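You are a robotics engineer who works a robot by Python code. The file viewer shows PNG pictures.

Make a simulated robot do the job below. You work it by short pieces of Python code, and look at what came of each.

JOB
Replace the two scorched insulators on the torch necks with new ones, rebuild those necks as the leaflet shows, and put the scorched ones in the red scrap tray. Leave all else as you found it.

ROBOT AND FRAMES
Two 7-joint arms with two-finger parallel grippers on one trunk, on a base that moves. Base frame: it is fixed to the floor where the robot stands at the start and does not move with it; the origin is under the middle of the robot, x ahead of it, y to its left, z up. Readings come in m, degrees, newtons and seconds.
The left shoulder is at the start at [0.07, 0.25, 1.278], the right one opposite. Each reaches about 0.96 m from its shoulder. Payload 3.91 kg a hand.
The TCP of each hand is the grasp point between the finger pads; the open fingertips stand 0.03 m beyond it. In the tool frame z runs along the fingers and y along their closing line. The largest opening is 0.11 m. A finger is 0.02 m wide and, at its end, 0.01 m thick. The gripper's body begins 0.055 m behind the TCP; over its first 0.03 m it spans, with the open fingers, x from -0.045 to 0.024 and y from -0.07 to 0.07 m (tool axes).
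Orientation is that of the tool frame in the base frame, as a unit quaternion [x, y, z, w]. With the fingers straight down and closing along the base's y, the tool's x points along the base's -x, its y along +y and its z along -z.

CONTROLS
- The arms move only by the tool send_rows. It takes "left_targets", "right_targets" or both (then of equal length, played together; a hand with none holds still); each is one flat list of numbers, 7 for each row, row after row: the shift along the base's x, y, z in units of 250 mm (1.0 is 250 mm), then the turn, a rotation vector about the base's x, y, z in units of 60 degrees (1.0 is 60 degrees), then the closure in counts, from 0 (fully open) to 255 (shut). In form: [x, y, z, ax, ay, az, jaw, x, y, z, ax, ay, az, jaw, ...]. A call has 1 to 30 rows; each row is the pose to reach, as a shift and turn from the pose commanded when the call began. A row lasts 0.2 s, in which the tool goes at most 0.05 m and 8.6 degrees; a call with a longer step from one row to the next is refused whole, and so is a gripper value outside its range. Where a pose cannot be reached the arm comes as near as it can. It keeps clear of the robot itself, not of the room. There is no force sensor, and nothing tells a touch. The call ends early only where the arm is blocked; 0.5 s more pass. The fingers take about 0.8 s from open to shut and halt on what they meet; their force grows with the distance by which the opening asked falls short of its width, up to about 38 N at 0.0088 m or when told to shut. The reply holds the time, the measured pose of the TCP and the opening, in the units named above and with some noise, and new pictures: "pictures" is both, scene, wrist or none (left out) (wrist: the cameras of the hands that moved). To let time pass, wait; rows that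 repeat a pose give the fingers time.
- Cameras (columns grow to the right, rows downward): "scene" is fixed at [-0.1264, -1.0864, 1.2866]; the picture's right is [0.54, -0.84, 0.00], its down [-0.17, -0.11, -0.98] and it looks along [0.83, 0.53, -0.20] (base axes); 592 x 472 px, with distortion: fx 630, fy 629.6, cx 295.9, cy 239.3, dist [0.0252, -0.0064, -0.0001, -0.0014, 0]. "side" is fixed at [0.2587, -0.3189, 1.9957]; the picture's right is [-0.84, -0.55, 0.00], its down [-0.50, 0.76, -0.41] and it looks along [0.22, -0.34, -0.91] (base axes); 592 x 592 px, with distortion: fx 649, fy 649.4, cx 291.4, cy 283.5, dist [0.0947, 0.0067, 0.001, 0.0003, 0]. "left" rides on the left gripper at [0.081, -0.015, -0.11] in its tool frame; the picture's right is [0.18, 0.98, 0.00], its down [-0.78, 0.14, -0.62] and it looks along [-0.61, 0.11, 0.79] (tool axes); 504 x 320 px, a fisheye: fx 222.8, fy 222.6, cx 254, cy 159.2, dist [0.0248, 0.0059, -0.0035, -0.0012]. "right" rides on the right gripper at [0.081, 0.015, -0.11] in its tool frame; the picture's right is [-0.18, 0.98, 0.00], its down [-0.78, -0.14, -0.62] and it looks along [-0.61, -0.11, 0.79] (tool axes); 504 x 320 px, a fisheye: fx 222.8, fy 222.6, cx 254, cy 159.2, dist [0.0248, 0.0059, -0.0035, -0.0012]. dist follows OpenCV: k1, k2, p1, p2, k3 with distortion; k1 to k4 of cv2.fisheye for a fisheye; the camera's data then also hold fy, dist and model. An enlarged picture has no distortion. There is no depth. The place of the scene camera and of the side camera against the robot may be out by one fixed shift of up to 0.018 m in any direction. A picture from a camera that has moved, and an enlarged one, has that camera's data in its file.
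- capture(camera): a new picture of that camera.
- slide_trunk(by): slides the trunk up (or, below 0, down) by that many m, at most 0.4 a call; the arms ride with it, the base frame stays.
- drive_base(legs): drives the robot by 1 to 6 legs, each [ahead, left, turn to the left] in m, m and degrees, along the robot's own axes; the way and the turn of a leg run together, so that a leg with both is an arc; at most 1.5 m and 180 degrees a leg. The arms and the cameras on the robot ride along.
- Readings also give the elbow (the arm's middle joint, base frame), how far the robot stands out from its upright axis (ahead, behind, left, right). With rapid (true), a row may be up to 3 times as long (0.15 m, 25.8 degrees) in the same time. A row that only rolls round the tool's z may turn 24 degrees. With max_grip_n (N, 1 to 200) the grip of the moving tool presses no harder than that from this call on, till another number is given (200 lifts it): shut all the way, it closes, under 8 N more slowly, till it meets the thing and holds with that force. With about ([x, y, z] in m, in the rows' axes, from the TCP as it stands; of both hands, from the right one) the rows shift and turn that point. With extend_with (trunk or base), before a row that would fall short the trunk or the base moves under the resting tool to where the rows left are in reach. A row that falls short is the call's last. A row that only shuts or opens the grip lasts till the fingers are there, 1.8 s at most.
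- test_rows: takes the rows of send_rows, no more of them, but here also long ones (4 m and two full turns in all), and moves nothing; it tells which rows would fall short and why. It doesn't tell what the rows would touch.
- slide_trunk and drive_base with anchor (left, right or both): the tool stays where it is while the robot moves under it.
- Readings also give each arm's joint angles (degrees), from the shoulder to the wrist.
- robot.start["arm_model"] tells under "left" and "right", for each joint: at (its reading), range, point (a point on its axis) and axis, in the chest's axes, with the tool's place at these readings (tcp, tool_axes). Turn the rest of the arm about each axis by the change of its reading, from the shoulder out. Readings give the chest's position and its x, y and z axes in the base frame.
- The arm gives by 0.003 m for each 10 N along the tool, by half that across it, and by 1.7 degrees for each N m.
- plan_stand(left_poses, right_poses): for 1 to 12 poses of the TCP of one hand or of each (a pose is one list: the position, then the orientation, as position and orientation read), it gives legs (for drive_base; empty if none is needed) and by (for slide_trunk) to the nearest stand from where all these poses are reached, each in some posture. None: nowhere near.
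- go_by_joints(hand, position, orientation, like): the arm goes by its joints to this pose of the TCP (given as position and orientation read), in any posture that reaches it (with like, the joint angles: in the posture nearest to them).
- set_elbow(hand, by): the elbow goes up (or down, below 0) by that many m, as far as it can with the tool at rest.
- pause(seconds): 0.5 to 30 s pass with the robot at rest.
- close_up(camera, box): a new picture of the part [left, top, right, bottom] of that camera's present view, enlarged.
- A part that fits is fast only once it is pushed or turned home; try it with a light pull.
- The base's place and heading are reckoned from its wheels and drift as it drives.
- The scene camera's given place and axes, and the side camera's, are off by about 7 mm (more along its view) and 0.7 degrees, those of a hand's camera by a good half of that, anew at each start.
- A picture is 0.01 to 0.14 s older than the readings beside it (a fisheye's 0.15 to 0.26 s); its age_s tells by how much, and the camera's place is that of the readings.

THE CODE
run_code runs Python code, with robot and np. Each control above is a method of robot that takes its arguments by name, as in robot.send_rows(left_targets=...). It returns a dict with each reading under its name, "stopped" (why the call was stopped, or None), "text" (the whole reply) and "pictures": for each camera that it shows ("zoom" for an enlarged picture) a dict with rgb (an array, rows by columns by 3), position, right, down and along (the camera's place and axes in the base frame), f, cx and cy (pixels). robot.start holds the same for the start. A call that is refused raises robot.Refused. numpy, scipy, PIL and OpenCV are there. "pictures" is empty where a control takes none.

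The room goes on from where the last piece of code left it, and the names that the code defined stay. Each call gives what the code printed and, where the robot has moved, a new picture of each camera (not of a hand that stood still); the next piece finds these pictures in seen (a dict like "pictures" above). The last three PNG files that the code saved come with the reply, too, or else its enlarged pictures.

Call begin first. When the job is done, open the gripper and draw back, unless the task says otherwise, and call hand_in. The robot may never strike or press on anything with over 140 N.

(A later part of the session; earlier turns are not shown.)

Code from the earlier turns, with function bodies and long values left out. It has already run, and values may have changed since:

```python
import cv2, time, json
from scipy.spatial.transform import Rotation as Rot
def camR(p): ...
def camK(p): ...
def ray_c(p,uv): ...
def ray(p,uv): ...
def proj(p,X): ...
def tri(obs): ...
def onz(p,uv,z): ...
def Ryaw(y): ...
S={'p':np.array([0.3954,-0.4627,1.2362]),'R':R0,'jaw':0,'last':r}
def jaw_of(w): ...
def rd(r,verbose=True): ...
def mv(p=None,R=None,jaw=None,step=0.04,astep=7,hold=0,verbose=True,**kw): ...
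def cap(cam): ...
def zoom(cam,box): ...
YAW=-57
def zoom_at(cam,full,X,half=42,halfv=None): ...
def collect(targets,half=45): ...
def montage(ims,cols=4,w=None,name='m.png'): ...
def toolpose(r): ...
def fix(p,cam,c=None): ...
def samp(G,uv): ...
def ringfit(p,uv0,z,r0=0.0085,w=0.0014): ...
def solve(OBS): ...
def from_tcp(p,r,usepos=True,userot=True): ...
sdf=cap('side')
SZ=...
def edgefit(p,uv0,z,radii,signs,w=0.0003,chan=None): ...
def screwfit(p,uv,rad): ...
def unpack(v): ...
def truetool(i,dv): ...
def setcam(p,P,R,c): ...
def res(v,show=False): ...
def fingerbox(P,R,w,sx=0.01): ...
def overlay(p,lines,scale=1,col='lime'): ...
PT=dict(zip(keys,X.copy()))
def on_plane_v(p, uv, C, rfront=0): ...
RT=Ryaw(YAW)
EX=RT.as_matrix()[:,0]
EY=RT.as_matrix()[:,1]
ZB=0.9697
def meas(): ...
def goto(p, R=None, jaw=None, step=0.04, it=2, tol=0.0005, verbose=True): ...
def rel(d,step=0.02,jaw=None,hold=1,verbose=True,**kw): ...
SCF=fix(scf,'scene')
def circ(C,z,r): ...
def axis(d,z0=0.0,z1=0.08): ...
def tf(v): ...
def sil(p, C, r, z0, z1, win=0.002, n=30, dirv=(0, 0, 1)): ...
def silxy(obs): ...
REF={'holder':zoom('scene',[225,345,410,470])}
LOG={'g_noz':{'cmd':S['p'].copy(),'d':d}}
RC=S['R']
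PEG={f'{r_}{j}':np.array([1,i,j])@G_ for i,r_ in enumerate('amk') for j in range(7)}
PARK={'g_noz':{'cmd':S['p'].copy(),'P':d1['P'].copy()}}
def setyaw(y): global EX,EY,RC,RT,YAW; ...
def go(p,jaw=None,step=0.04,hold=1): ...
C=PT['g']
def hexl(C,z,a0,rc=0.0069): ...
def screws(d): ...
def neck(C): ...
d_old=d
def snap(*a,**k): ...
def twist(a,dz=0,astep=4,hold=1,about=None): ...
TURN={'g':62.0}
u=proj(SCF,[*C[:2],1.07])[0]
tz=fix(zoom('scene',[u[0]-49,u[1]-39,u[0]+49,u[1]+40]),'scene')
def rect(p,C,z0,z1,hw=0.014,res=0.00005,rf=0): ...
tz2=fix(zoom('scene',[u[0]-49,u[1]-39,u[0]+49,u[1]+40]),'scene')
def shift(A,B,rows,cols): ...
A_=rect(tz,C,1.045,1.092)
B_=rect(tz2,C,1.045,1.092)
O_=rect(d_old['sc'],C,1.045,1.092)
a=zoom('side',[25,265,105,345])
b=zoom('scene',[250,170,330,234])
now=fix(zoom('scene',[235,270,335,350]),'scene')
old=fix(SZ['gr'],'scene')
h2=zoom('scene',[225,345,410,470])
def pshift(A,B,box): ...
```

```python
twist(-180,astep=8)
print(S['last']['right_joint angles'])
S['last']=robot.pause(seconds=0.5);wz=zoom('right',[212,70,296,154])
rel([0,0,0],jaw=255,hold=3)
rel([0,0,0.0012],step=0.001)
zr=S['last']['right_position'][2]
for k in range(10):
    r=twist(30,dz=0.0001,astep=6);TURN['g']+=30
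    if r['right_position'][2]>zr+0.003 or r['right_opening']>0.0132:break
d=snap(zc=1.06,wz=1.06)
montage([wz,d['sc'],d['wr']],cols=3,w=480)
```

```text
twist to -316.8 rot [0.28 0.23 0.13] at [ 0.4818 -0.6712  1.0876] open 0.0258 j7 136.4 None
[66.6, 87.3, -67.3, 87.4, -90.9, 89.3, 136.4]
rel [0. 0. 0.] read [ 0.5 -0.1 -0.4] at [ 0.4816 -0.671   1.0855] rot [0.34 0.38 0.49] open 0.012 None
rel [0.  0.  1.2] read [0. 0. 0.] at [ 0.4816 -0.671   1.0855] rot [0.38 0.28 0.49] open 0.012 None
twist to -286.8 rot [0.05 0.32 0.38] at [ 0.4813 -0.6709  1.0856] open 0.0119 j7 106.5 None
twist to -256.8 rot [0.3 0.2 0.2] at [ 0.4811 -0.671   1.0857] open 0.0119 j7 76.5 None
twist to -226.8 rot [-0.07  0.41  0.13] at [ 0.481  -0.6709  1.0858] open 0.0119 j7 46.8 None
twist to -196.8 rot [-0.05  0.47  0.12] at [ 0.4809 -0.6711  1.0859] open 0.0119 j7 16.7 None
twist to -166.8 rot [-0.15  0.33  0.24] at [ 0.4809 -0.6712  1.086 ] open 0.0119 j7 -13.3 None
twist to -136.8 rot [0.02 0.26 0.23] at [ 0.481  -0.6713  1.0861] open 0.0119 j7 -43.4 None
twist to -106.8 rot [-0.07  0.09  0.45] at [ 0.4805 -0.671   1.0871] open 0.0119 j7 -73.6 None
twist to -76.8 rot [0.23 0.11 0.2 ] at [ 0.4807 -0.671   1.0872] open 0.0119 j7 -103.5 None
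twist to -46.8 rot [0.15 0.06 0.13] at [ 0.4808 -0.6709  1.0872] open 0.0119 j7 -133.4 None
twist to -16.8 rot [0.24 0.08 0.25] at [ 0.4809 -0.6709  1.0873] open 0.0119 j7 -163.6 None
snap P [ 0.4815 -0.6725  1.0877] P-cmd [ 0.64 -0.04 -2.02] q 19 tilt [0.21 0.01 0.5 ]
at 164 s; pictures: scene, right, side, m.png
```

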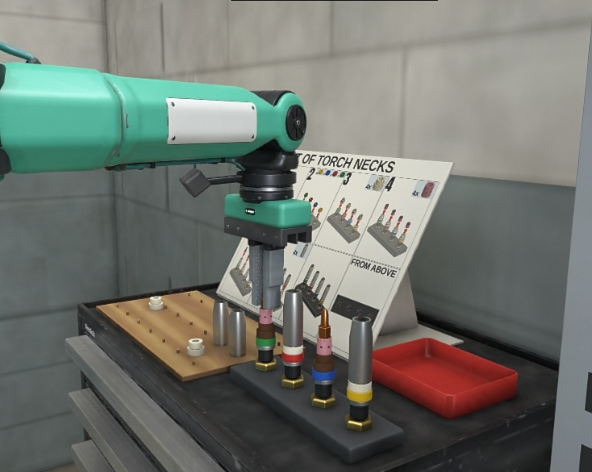

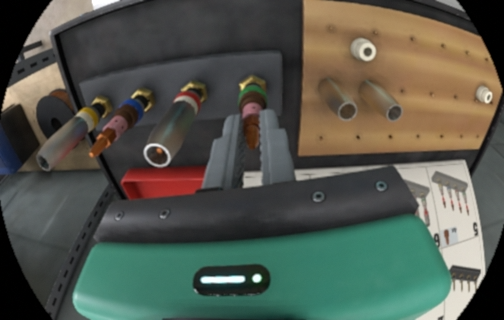

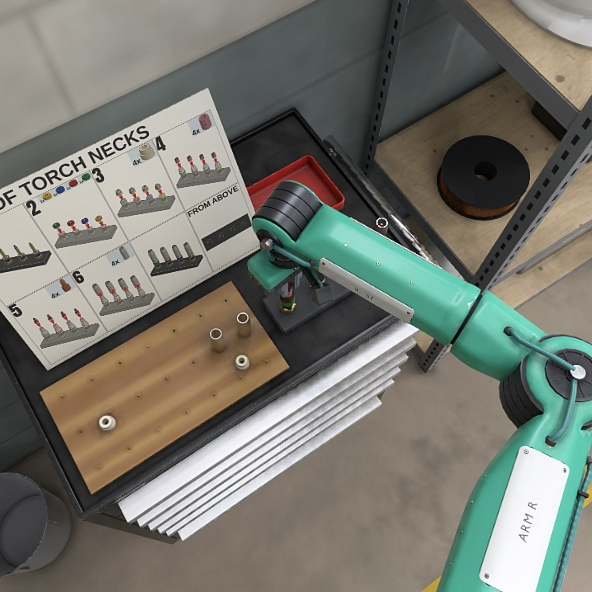

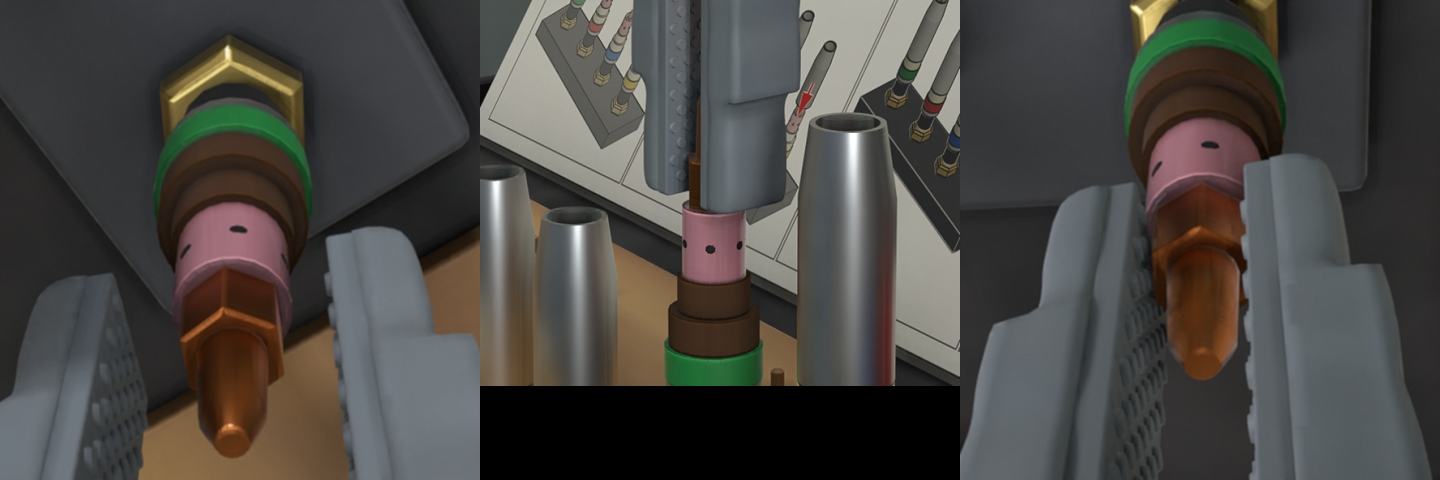

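```python
rel([0,0,-0.0015],step=0.002)
rel([0,0,0],jaw=jaw_of(0.026),hold=2)
twist(-120,astep=8)
S['last']=robot.pause(seconds=0.5)
tz3=fix(zoom('scene',[u[0]-49,u[1]-39,u[0]+49,u[1]+40]),'scene')
A_=rect(tz2,C,1.045,1.092);B_=rect(tz3,C,1.045,1.092)
print(TURN,'top',shift(A_,B_,(80,150),(240,320)),'hex top',shift(A_,B_,(470,560),(200,380)),'diff',shift(A_,B_,(762,800),(200,360)))
montage([A_,B_],cols=2,w=420)
```

```text
rel [ 0.   0.  -1.5] read [0. 0. 0.] at [ 0.4809 -0.6709  1.0873] rot [0.26 0.19 0.25] open 0.0119 None
rel [0. 0. 0.] read [ 1.5 -0.7  0.7] at [ 0.4824 -0.6716  1.088 ] rot [0.39 0.29 0.25] open 0.0261 None
twist to -136.8 rot [0.02 0.26 0.23] at [ 0.4829 -0.6717  1.0877] open 0.0261 j7 -43.6 None
{'g': 482.0} top (np.float64(0.0), np.float64(0.65), 0.997) hex top (np.float64(-0.6000000000000001), np.float64(0.6000000000000001), 0.83) diff (np.float64(-0.15000000000000002), np.float64(0.2), 0.932)
at 171 s; pictures: scene, right, side, m.png
```

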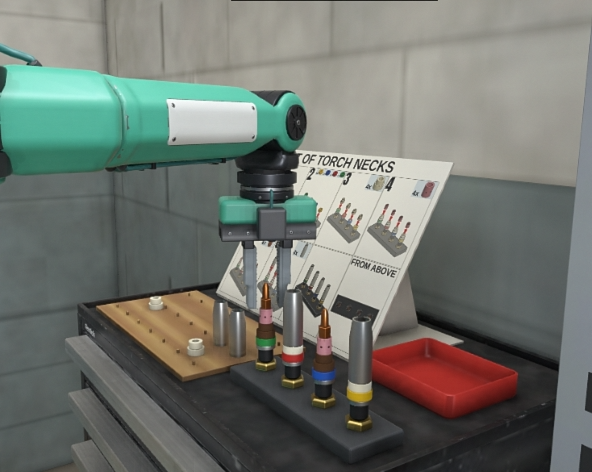

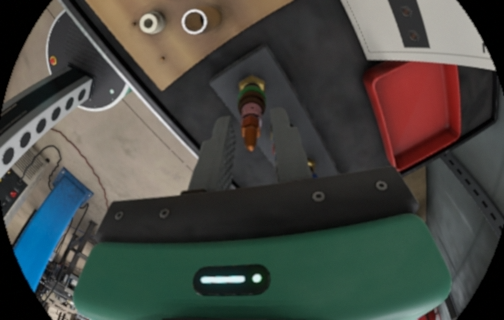

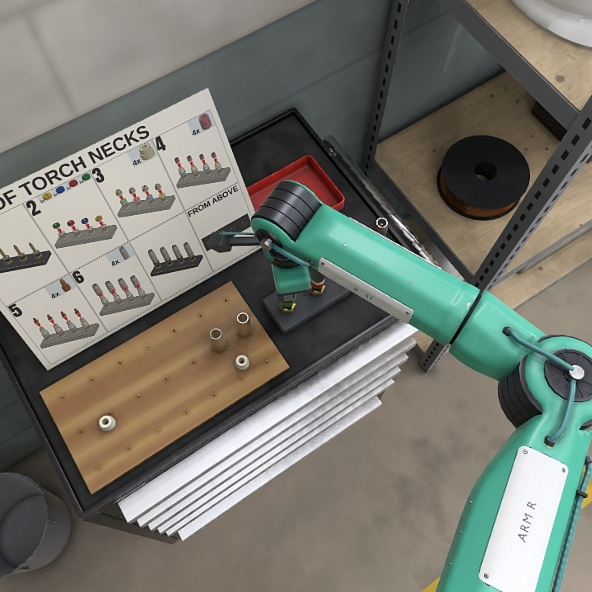

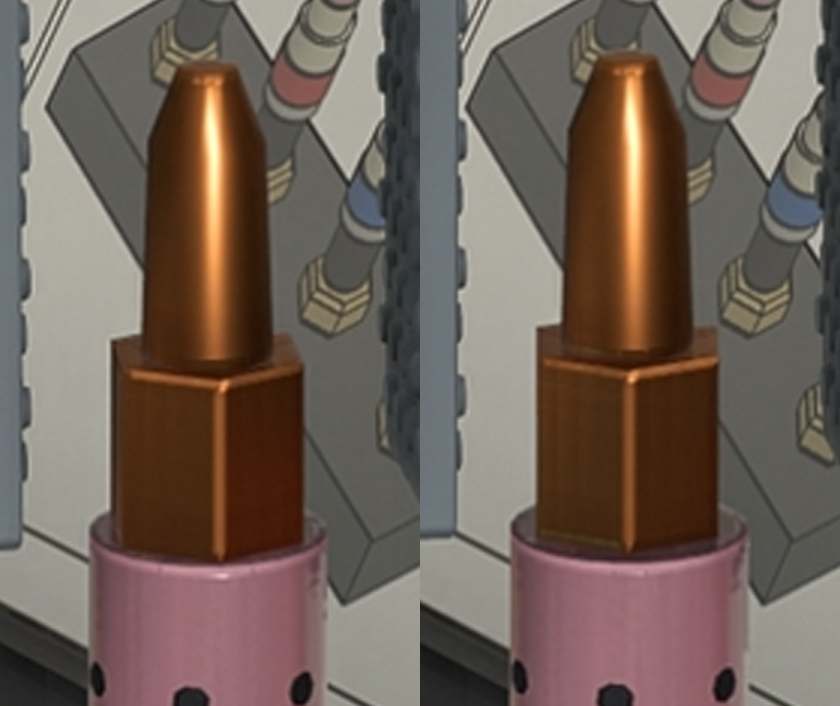

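```python
def spin(a,dz=0,astep=15,hold=1):
    # roll about the upright tool axis by a degrees (may exceed 180)
    n=int(np.ceil(abs(a)/astep));parts=int(np.ceil(abs(a)/150));
    for k in range(parts):
        aa=a/parts;m=int(np.ceil(abs(aa)/astep));rows=[]
        ax=-S['R'].as_matrix()[:,2]
        for i in range(1,m+1+(hold if k==parts-1 else 0)):
            f=min(1,i/m);rows+=[0,0,dz/parts*f/0.25,*(ax*aa*f/60),S['jaw']]
        r=robot.send_rows(right_targets=[float(x) for x in rows]);S['last']=r
        if r['stopped']: print(r['text']);raise RuntimeError('stopped')
        S['p']=S['p']+[0,0,dz/parts];S['R']=Rot.from_rotvec(ax*aa,degrees=True)*S['R'];setyaw(YAW+aa)
    global RC;RC=S['R'];P,Q=meas()
    print('spin to',round(YAW,1),'rot',(Q*RT.inv()).as_rotvec(degrees=True).round(2),'at',P,'open',r['right_opening'],'j7',r['right_joint angles'][6]);return r
def unscrew(key,y0,y1):
    if S['jaw']==255: rel([0,0,0],jaw=jaw_of(0.026),hold=1,verbose=False)
    spin(y0-YAW,astep=22)
    rel([0,0,0],jaw=255,hold=3,verbose=False)
    rel([0,0,0.0008],verbose=False)
    spin(y1-y0,dz=0.0008*(y1-y0)/360,astep=12);TURN[key]+=y1-y0
    z=S['last']['right_position'][2];rel([0,0,0.003],step=0.001,hold=2);free=S['last']['right_position'][2]-z>0.0012
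    if not free: rel([0,0,-0.0038],verbose=False)
    print(key,TURN[key],'free' if free else 'held');return free
twist(-6.4)
for k in range(3):
    free=unscrew('g',-323.2,-23.2)
    if free:break
d=snap(zc=1.06,wz=1.06)
montage([d['sc'],d['wr']],cols=3,w=480)
```

```text
twist to -143.2 rot [-0.25  0.04  0.4 ] at [ 0.4807 -0.6712  1.0862] open 0.0261 j7 -37.0 None
spin to -323.2 rot [0.07 0.14 0.29] at [ 0.4819 -0.6715  1.0878] open 0.0261 j7 142.9
spin to -23.2 rot [-0.07  0.25  0.47] at [ 0.4817 -0.6721  1.0889] open 0.0121 j7 -157.4
rel [0. 0. 3.] read [0.1 0.  0. ] at [ 0.4818 -0.6721  1.0889] rot [0.07 0.34 0.47] open 0.0121 None
g 782.0 held
spin to -323.2 rot [-0.11  0.33  0.18] at [ 0.4807 -0.6723  1.0879] open 0.0258 j7 142.9
spin to -23.2 rot [0.14 0.09 0.13] at [ 0.4802 -0.6714  1.0885] open 0.0127 j7 -157.1
rel [0. 0. 3.] read [0.1 0.  0. ] at [ 0.4803 -0.6714  1.0885] rot [0.09 0.45 0.36] open 0.0126 None
g 1082.0 held
spin to -323.2 rot [0.11 0.04 0.03] at [ 0.4798 -0.6717  1.0886] open 0.0258 j7 142.9
spin to -23.2 rot [-0.45  0.09  0.47] at [ 0.4807 -0.6716  1.0897] open 0.0123 j7 -157.3
rel [0. 0. 3.] read [0. 0. 0.] at [ 0.4807 -0.6716  1.0897] rot [-0.22  0.05  0.24] open 0.0124 None
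g 1382.0 held
snap P [ 0.4789 -0.6695  1.0851] P-cmd [-1.98  2.95 -5.17] q 19 tilt [-0.46 -0.1   0.33]
at 212 s; pictures: scene, right, side, m.png
```

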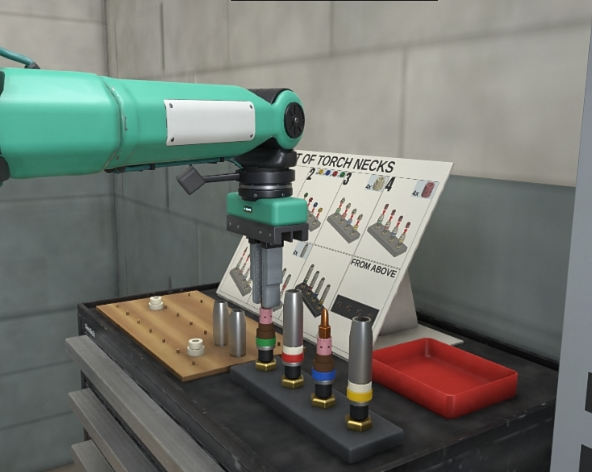

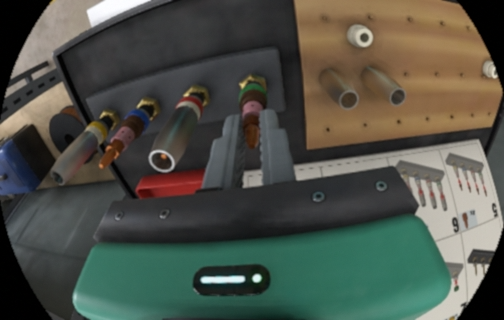

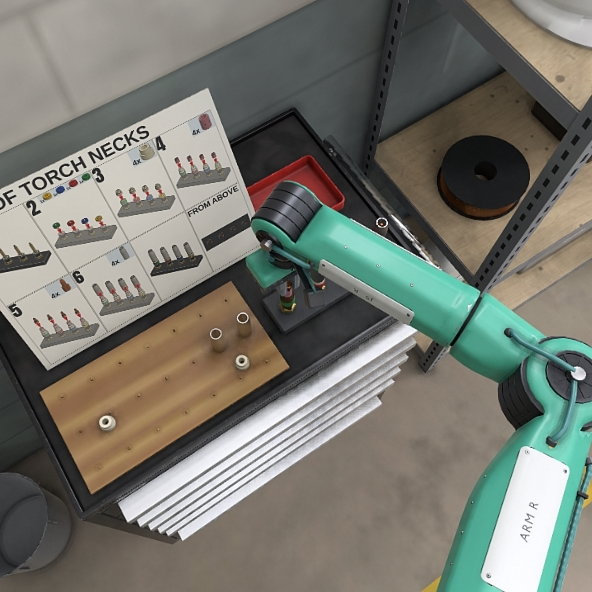

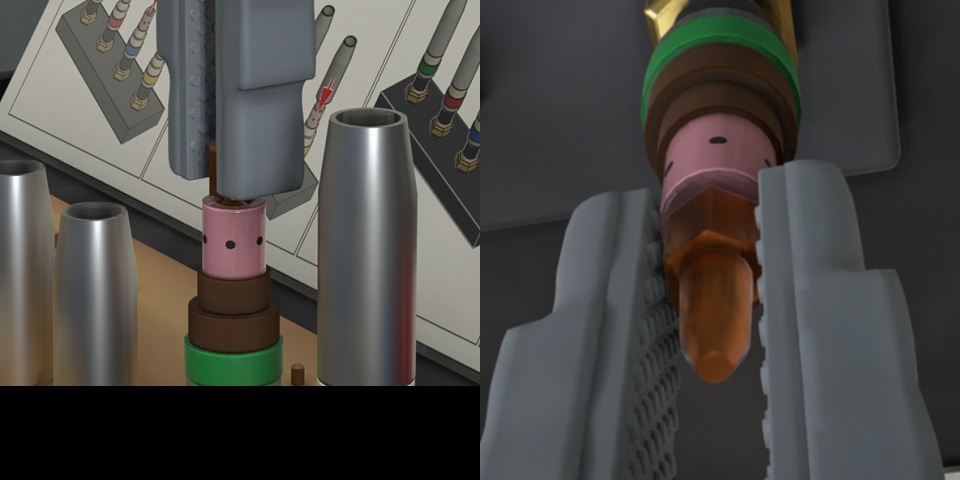

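```python
def tipview(C):
    S['last']=robot.pause(seconds=0.5);u=proj(SCF,[*C[:2],1.07])[0];return fix(zoom('scene',[u[0]-49,u[1]-39,u[0]+49,u[1]+40]),'scene')
rel([0,0,0],jaw=jaw_of(0.026),hold=1,verbose=False);spin(-120,astep=22);tz4=tipview(C)
for k in range(3):
    free=unscrew('g',-323.2,-23.2)
    if free:break
tz5=tipview(C)
montage([rect(tz4,C,1.045,1.097),rect(tz5,C,1.045,1.097)],cols=3,w=350)
```

```text
spin to -143.2 rot [-0.33 -0.11  0.18] at [ 0.4807 -0.672   1.0894] open 0.0263 j7 -36.8
spin to -323.2 rot [-0.33 -0.11  0.14] at [ 0.4828 -0.6727  1.0894] open 0.0263 j7 143.2
spin to -23.2 rot [-0.22  0.05  0.36] at [ 0.4812 -0.6715  1.0906] open 0.0121 j7 -157.3
rel [0. 0. 3.] read [-1.2 -0.8  3.8] at [ 0.48   -0.6723  1.0944] rot [-0.34  0.07  0.13] open 0.0121 None
g 1682.0 free
at 227 s; pictures: scene, right, side, m.png
```

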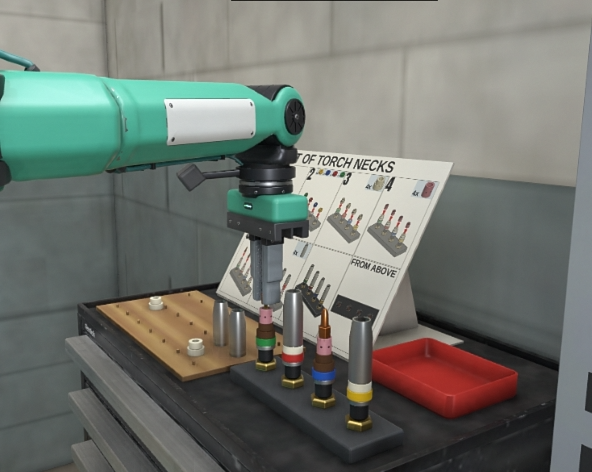

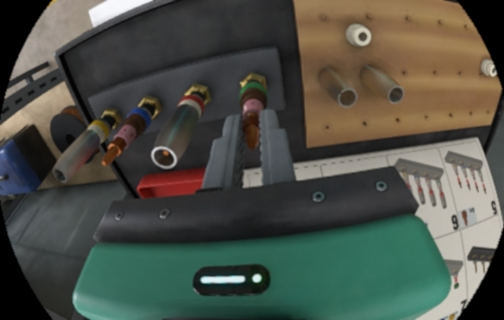

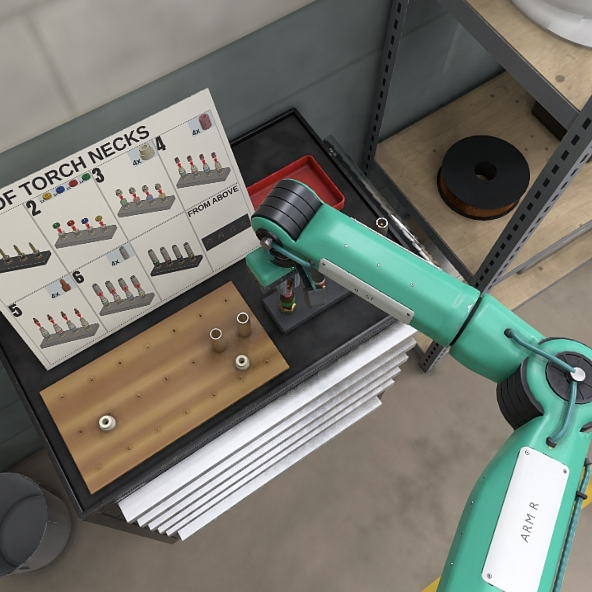

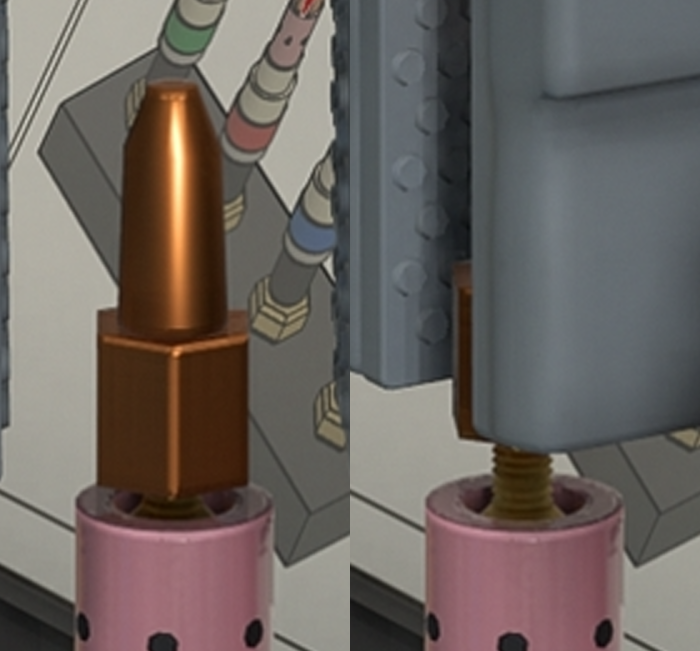

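```python
LOG['g_tipfree']={'cmd':S['p'].copy()}
rel([0,0,0.018],step=0.003)
spin(-33.8,astep=10)
d=snap(zc=1.07,wz=1.07)
LOG['g_tip_held']=d
montage([rect(d['sc'],C,1.045,1.097),overlay(d['wr'],[axis(d)],2)],cols=3,w=480)
```

```text
rel [ 0.  0. 18.] read [ 0.5  0.2 18.1] at [ 0.4805 -0.6721  1.1125] rot [-0.36 -0.04  0.13] open 0.0121 None
spin to -57.0 rot [0.11 0.2  0.03] at [ 0.4808 -0.6724  1.1119] open 0.0121 j7 -123.4
snap P [ 0.4809 -0.6727  1.1125] P-cmd [ 0.02 -0.31 -0.23] q 143 tilt [0.17 0.21 0.3 ]
at 230 s; pictures: scene, right, side, m.png
```

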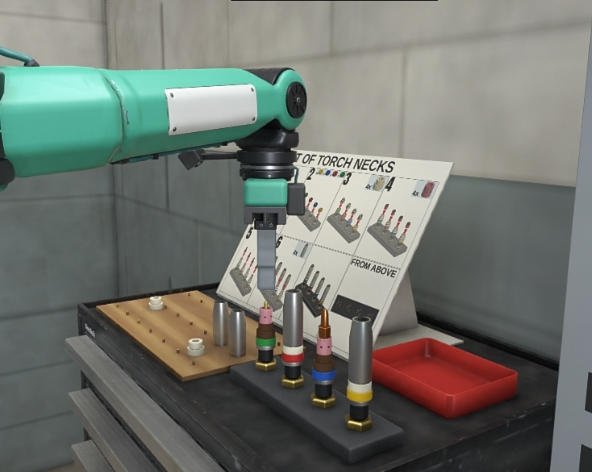

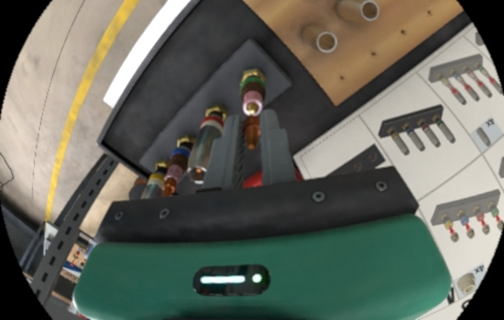

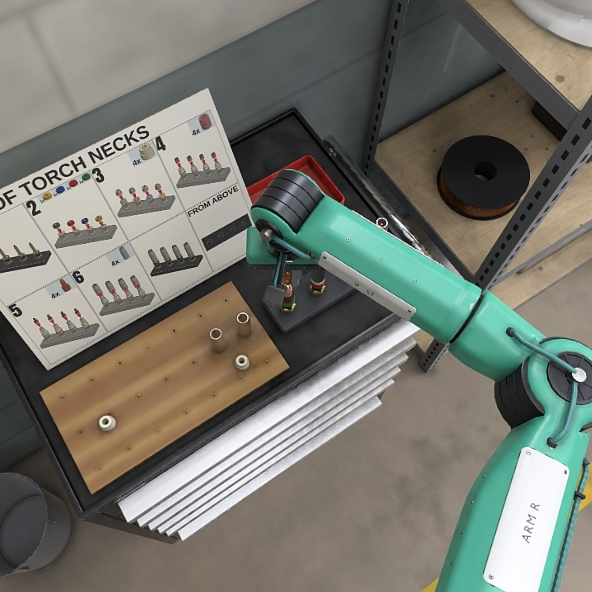

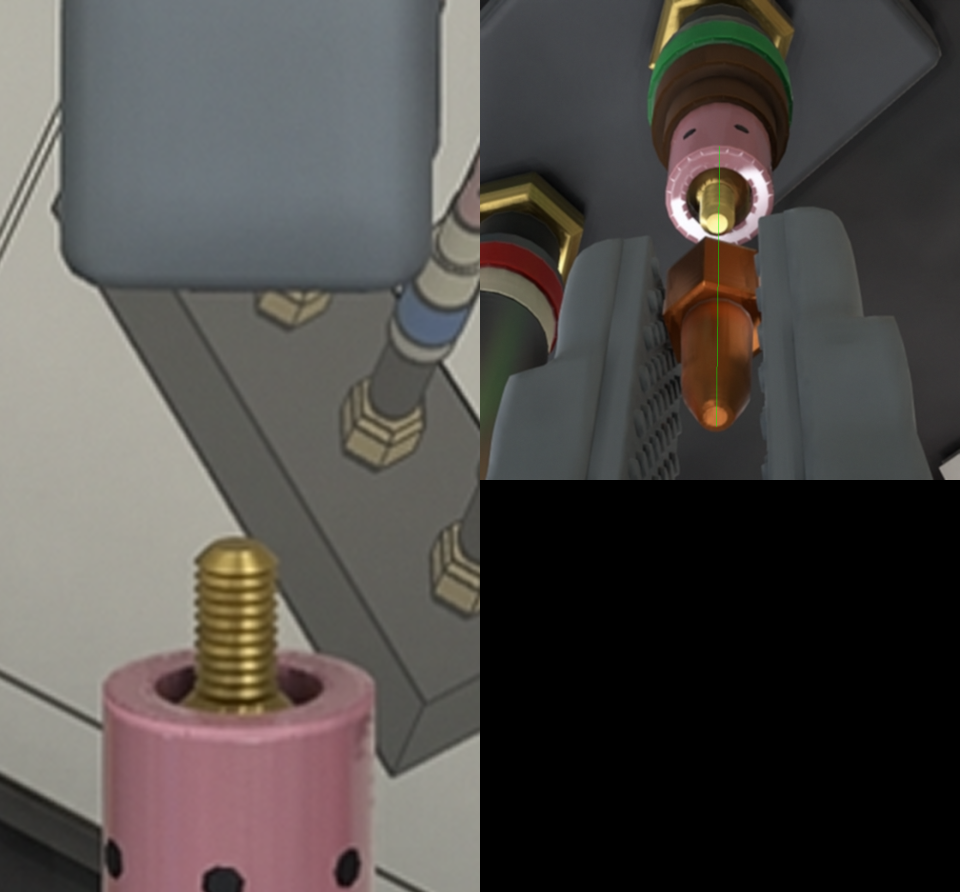

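```python
go([*C[:2],1.14]);go([0.52,-0.56,1.14])
def elbow(z=1.345):
    e=S['last']['right_elbow'][2]
    if z-e>0.015:
        S['last']=robot.set_elbow(hand='right',by=float(z-e));print('elbow',S['last']['right_elbow'],S['last']['right_joint angles'],S['last']['right_position'])
elbow()
def tip_in_tool(d):
    # the bright end face of the held tip in the hand picture
    pass
go([*PEG['m3'],1.10]);go([*PEG['m3'],ZB+0.031+0.016],step=0.02)
d=snap(zc=0.985,wz=0.985)
montage([overlay(d['sc'],[axis(d),circ(PEG['m3'],0.9742,.002)]),overlay(d['wr'],[axis(d),circ(PEG['m3'],0.9742,.002)])],cols=2)
```

```text
go [ 0.4806 -0.6712  1.14  ] read err [ 0.1  0.5 -0.4] rot [0.11 0.2  0.28] open 0.0121 j [38.1, 84.9, -28.6, 87.5, -94.5, 99.3, -123.3] None
go [ 0.52 -0.56  1.14] read err [-1.   2.4  0.6] rot [0.21 0.15 0.28] open 0.0121 j [44.9, 73.6, -29.4, 96.8, -100.0, 107.5, -107.9] None
elbow [0.1593, -0.639, 1.2685] [63.4, 78.5, -54.0, 96.7, -94.0, 100.3, -107.1] [0.5198, -0.5596, 1.1411]
go [ 0.5769 -0.463   1.1   ] read err [ 0.4  0.5 -0.1] rot [0.16 0.05 0.28] open 0.0121 j [63.5, 65.4, -56.1, 96.2, -99.8, 100.4, -96.5] None
go [ 0.5769 -0.463   1.0167] read err [-0.4  0.8 -1.2] rot [-0.36  0.06  0.18] open 0.0121 j [56.3, 64.8, -58.8, 94.8, -104.1, 91.1, -97.2] None
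snap P [ 0.5766 -0.4628  1.0159] P-cmd [-0.23  0.2  -0.76] q 54 tilt [-0.27  0.05  0.25]
at 238 s; pictures: scene, right, side, m.png
```

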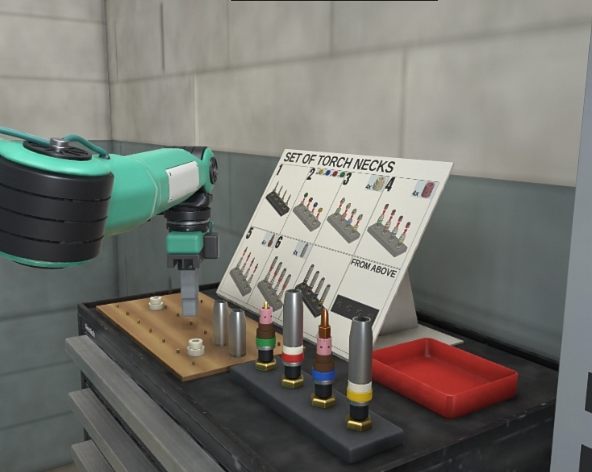

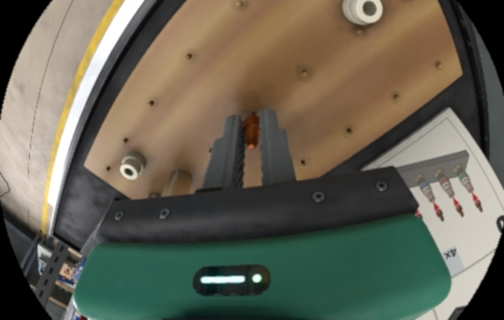

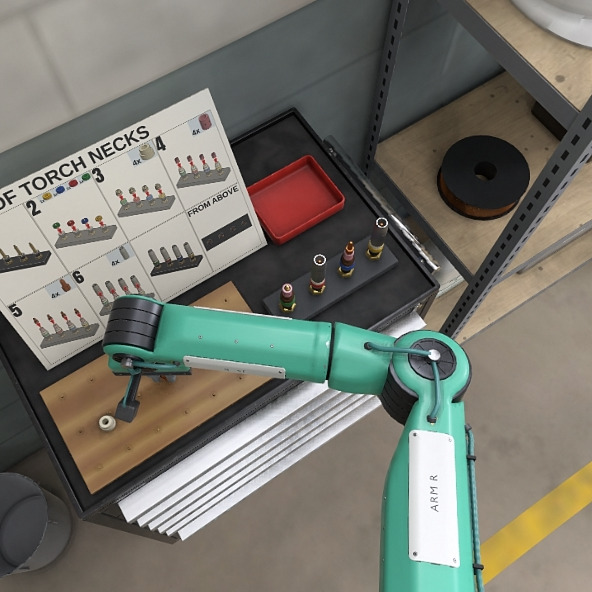

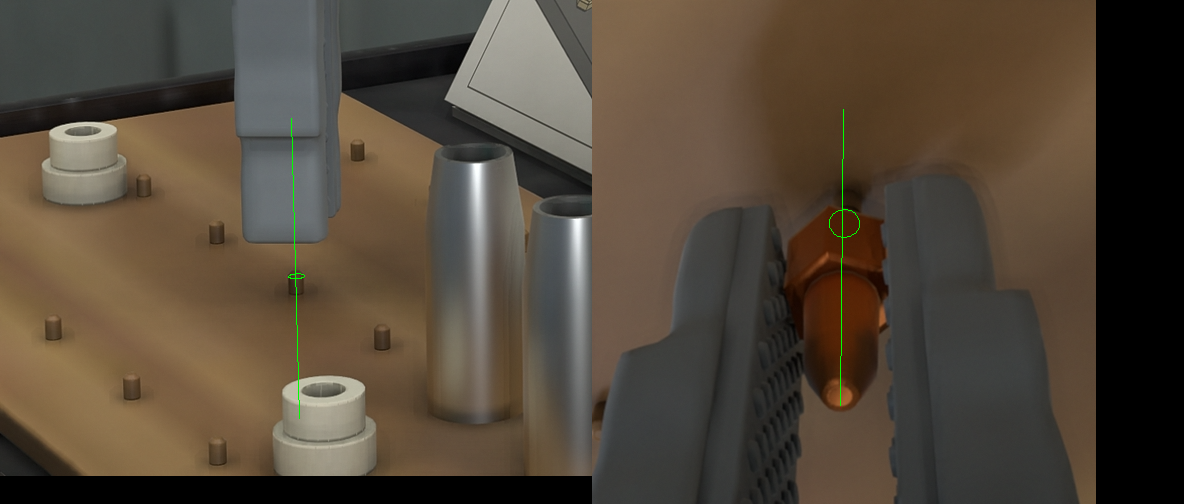

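```python
rel(np.r_[(-EX*0.0003)[:2],-0.009],step=0.003)
d1=snap(zc=0.985,wz=0.985)
rel([0,0,-0.0035],step=0.001)
d=snap(zc=0.985,wz=0.985)
montage([d1['sc'],d['sc'],d1['wr'],d['wr']],cols=2,w=480)
```

```text
rel [ 0.16 -0.25 -9.  ] read [-0.2 -0.4 -8.3] at [ 0.5766 -0.4625  1.0073] rot [-0.2   0.11  0.18] open 0.0121 None
snap P [ 0.5768 -0.463   1.0069] P-cmd [-0.26  0.29 -0.78] q 48 tilt [-0.27  0.04  0.16]
rel [ 0.   0.  -3.5] read [ 0.  -0.5 -4.1] at [ 0.5767 -0.4628  1.0032] rot [-0.2   0.11  0.18] open 0.0121 None
snap P [ 0.5768 -0.463   1.0039] P-cmd [-0.2   0.25 -0.32] q 48 tilt [-0.24 -0.01  0.22]
at 242 s; pictures: scene, right, side, m.png
```

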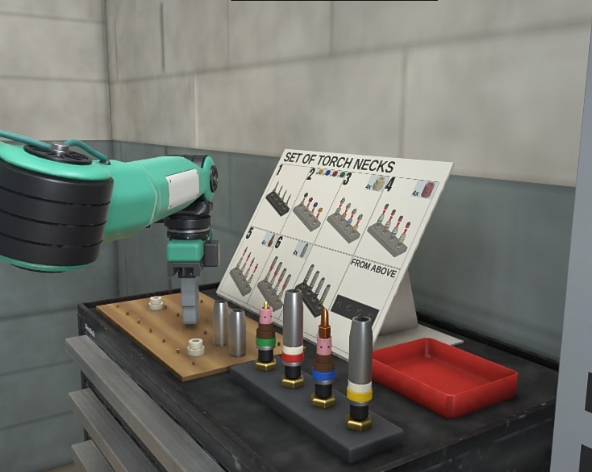

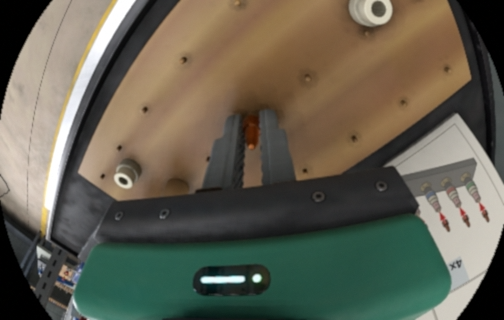

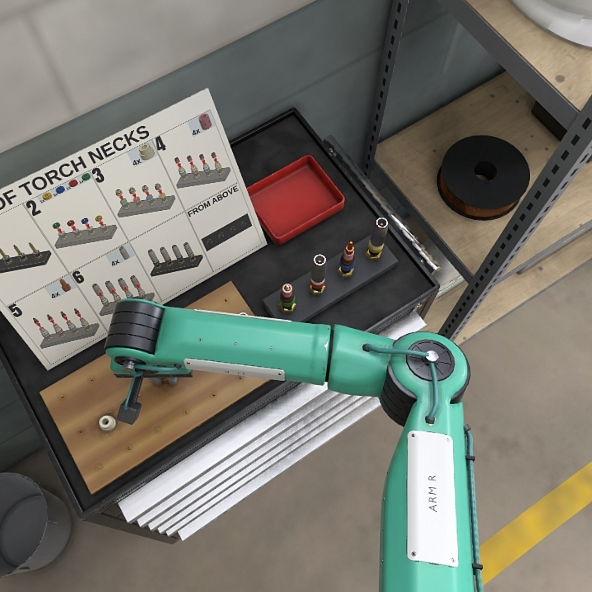

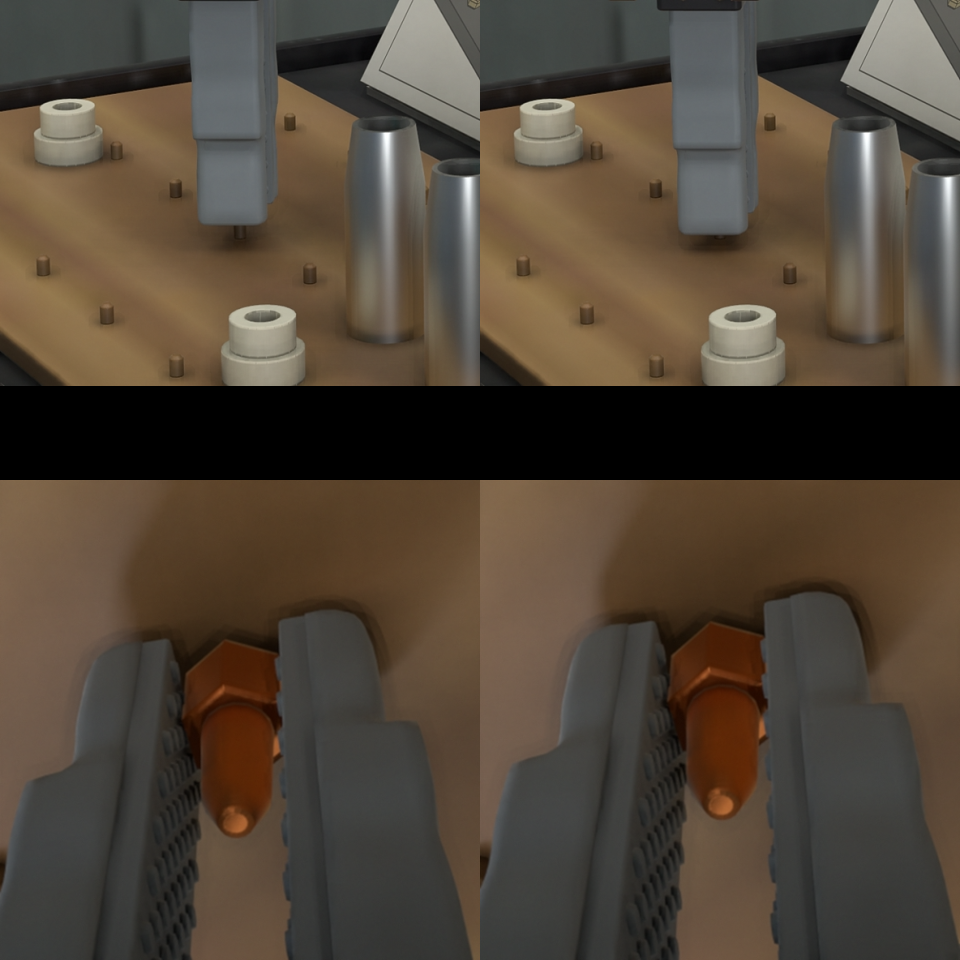

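```python
def touchdown(maxd,stepd=0.001,zc=0.985,lag=0.0007):
    d=snap(zc=zc,wz=zc);base=d['P'][2]-S['p'][2];tot=0
    while tot<maxd-1e-6:
        rel([0,0,-stepd],verbose=False);tot+=stepd;d=snap(zc=zc,wz=zc)
        if d['P'][2]-S['p'][2]-base>lag:break
    return d
rel([0,0,-0.0015],step=0.001)
d=touchdown(0.003)
montage([d['sc'],d['wr']],cols=2,w=480)
```

```text
rel [ 0.   0.  -1.5] read [ 0.3  0.3 -0.2] at [ 0.5771 -0.4624  1.003 ] rot [-0.2   0.11  0.18] open 0.0121 None
snap P [ 0.5768 -0.463   1.0024] P-cmd [-0.21  0.25 -0.33] q 42 tilt [-0.28  0.06  0.24]
snap P [ 0.5766 -0.4628  1.0012] P-cmd [-0.4   0.48 -0.5 ] q 43 tilt [-0.23  0.03  0.26]
snap P [ 0.5772 -0.4629  1.0008] P-cmd [0.17 0.4  0.11] q 42 tilt [-0.23  0.02  0.27]
snap P [ 0.5771 -0.4627  1.0004] P-cmd [0.06 0.57 0.72] q 45 tilt [-0.38 -0.03  0.21]
at 246 s; pictures: scene, right, side, m.png
```

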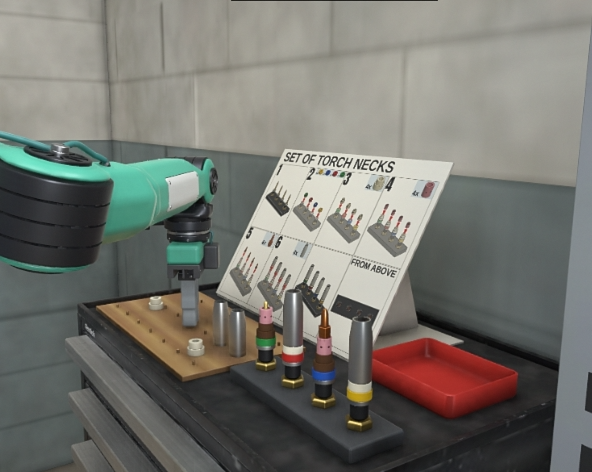

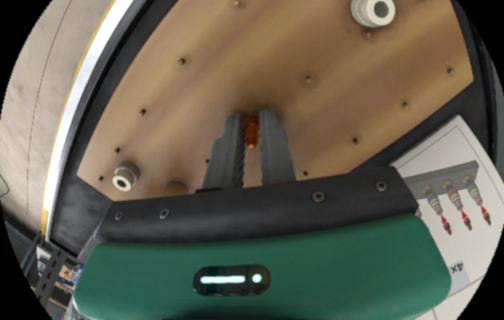

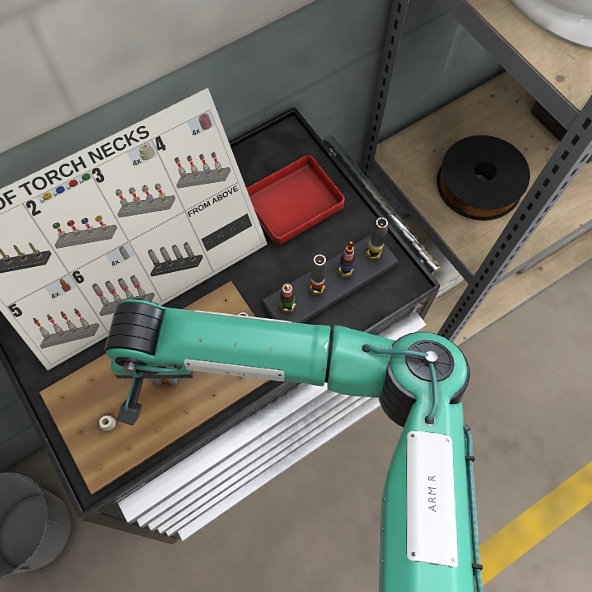

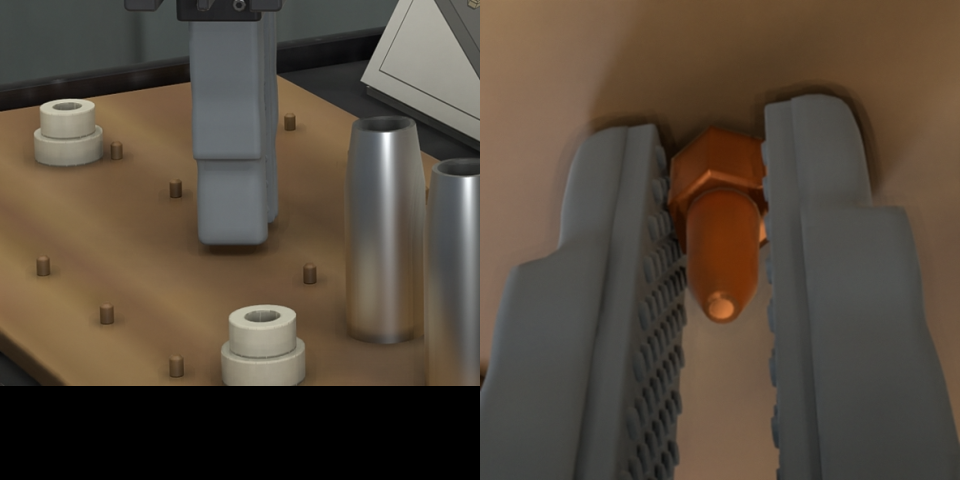

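```python
rel([0,0,0.0006],verbose=False)
PARK['g_tip']={'cmd':S['p'].copy(),'P':d['P'].copy(),'yaw':YAW}
rel([0,0,0],jaw=jaw_of(0.026),hold=2);rel([0,0,0.045],step=0.01)
dp=snap(zc=0.985,wz=1.0)
go([*PEG['m3'],1.14])
print('post foot',onz(fix(sdf,'side'),(428,370),0.0),onz(fix(sdf,'side'),(500,262),1.1))
C=PT['b'];setyaw(-84.7)
go([*(C[:2]-EX[:2]*.0003),1.14]);go([*(C[:2]-EX[:2]*.0003),1.105],step=0.015);go([*(C[:2]-EX[:2]*.0003),1.0865],step=0.006)
d=snap(zc=1.06,wz=1.06)
m,rr,t,q=sil(d['wr'],C,.008,1.040,1.046,0.0015);e=tf(d['P']-C-t*m/1e3);print(m,rr,q,'tool-C',tf(d['P']-C),'tool-seen',e)
montage([dp['sc'],overlay(d['sc'],[axis(d)]),overlay(d['wr'],[axis(d)]+neck(C))],cols=3,w=480)
```

```text
rel [0. 0. 0.] read [-1.5 -0.3 -1.8] at [ 0.5761 -0.4619  0.9984] rot [-0.2   0.11  0.18] open 0.026 None
rel [ 0.  0. 45.] read [ 1.   0.  46.4] at [ 0.5771 -0.4619  1.0448] rot [-0.2   0.11  0.18] open 0.026 None
snap P [ 0.5774 -0.4632  1.0451] P-cmd [ 0.33  0.13 -0.24] q 102 tilt [-0.25  0.07  0.26]
go [ 0.5769 -0.463   1.14  ] read err [ 0.2  1.4 -0.9] rot [-0.2   0.11  0.18] open 0.026 j [66.8, 64.8, -54.3, 96.2, -98.8, 105.2, -96.1] None
post foot [ 0.203  -1.0608  0.    ] [ 0.2225 -0.8696  1.1   ]
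go [ 0.4324 -0.7812  1.14  ] read err [0.5 2.3 0.5] rot [-0.24 -0.09  0.29] open 0.026 j [56.0, 91.4, -52.0, 74.3, -90.5, 93.8, -112.3] None
go [ 0.4324 -0.7812  1.105 ] read err [-1.   0.5 -1.2] rot [-0.16 -0.01  0.29] open 0.026 j [52.9, 91.8, -54.7, 74.7, -88.7, 88.2, -112.3] None
go [ 0.4324 -0.7812  1.0865] read err [-0.3  2.  -0.4] rot [-0.16 -0.01  0.29] open 0.026 j [51.4, 91.5, -55.9, 74.4, -88.1, 85.6, -112.3] None
snap P [ 0.4324 -0.7804  1.086 ] P-cmd [-0.07  0.79 -0.49] q 35 tilt [-0.25 -0.03  0.27]
0.5400000000000054 7.92 [32. 61.] tool-C [0.4947 0.0063] tool-seen [0.3921 0.5365]
at 256 s; pictures: scene, right, side, m.png
```

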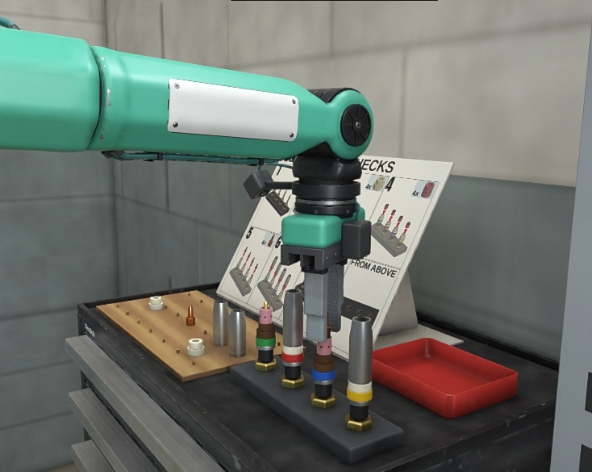

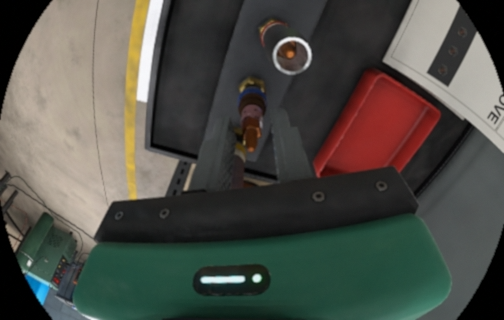

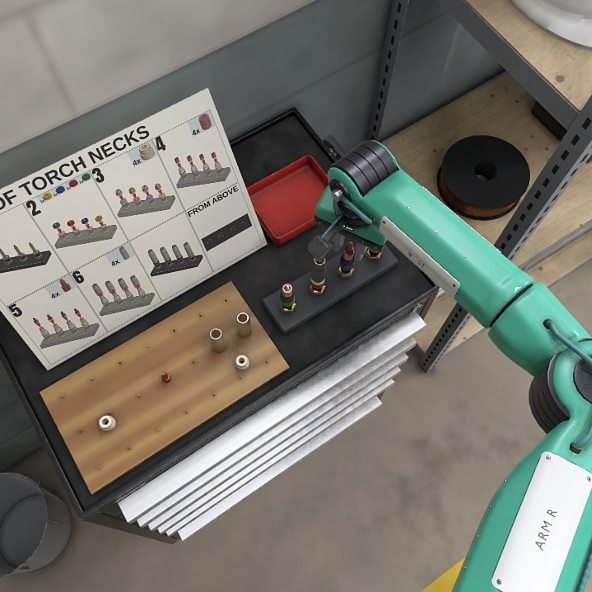

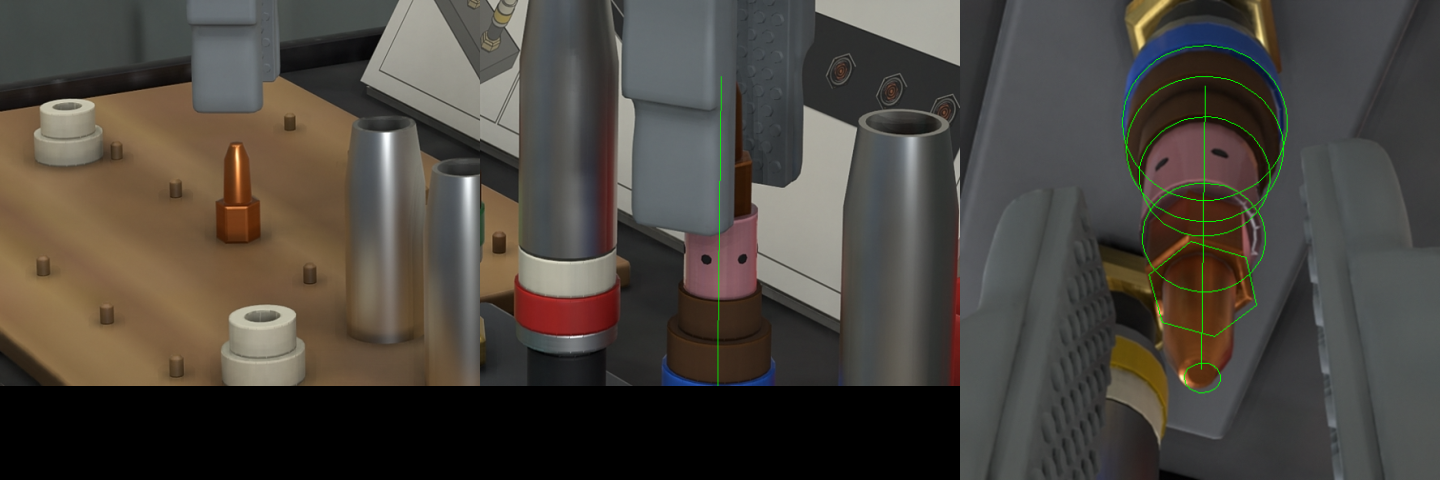

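```python
rel(-EX*0.0004-EY*0.0005)
LOG['b_tip']={'cmd':S['p'].copy()}
spin(-60,astep=20);tb0=tipview(C)
spin(-180,astep=22)
rel([0,0,0],jaw=255,hold=3)
TURN['b']=0
for a in (8,12,20): spin(a,astep=3);TURN['b']+=a
rel([0,0,0.0008],verbose=False)
spin(240,dz=0.0006,astep=12);TURN['b']+=240
rel([0,0,-0.0008],verbose=False)
rel([0,0,0],jaw=jaw_of(0.026),hold=1,verbose=False);spin(-100,astep=22);tb1=tipview(C)
A_=rect(tb0,C,1.045,1.092);B_=rect(tb1,C,1.045,1.092);print(TURN,'top',shift(A_,B_,(80,150),(240,320)))
montage([A_,B_],cols=2,w=350)
```

```text
rel [-0.46 -0.44 -0.  ] read [-1.1 -1.4 -0.3] at [ 0.4312 -0.7806  1.0858] rot [-0.24 -0.09  0.29] open 0.026 None
spin to -144.7 rot [0.15 0.29 0.23] at [ 0.4311 -0.7804  1.0856] open 0.026 j7 -52.6
spin to -324.7 rot [-0.18  0.18 -0.13] at [ 0.4329 -0.7814  1.0854] open 0.026 j7 127.8
rel [0. 0. 0.] read [-0.3  0.   0.4] at [ 0.4326 -0.7814  1.0858] rot [-0.18  0.18 -0.02] open 0.0121 None
spin to -316.7 rot [-0.3   0.13 -0.02] at [ 0.4321 -0.7815  1.0861] open 0.0119 j7 119.7
spin to -304.7 rot [-0.05 -0.15  0.39] at [ 0.4321 -0.7816  1.0861] open 0.0119 j7 107.2
spin to -284.7 rot [ 0.07 -0.09 -0.  ] at [ 0.4321 -0.7816  1.0861] open 0.0119 j7 87.4
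spin to -44.7 rot [-0.04 -0.11  0.29] at [ 0.432  -0.7813  1.0866] open 0.0119 j7 -152.6
spin to -144.7 rot [0.   0.36 0.23] at [ 0.4321 -0.7796  1.0859] open 0.0259 j7 -52.5
{'g': 1682.0, 'b': 280} top (np.float64(0.0), np.float64(0.55), 0.981)
at 276 s; pictures: scene, right, side, m.png
```

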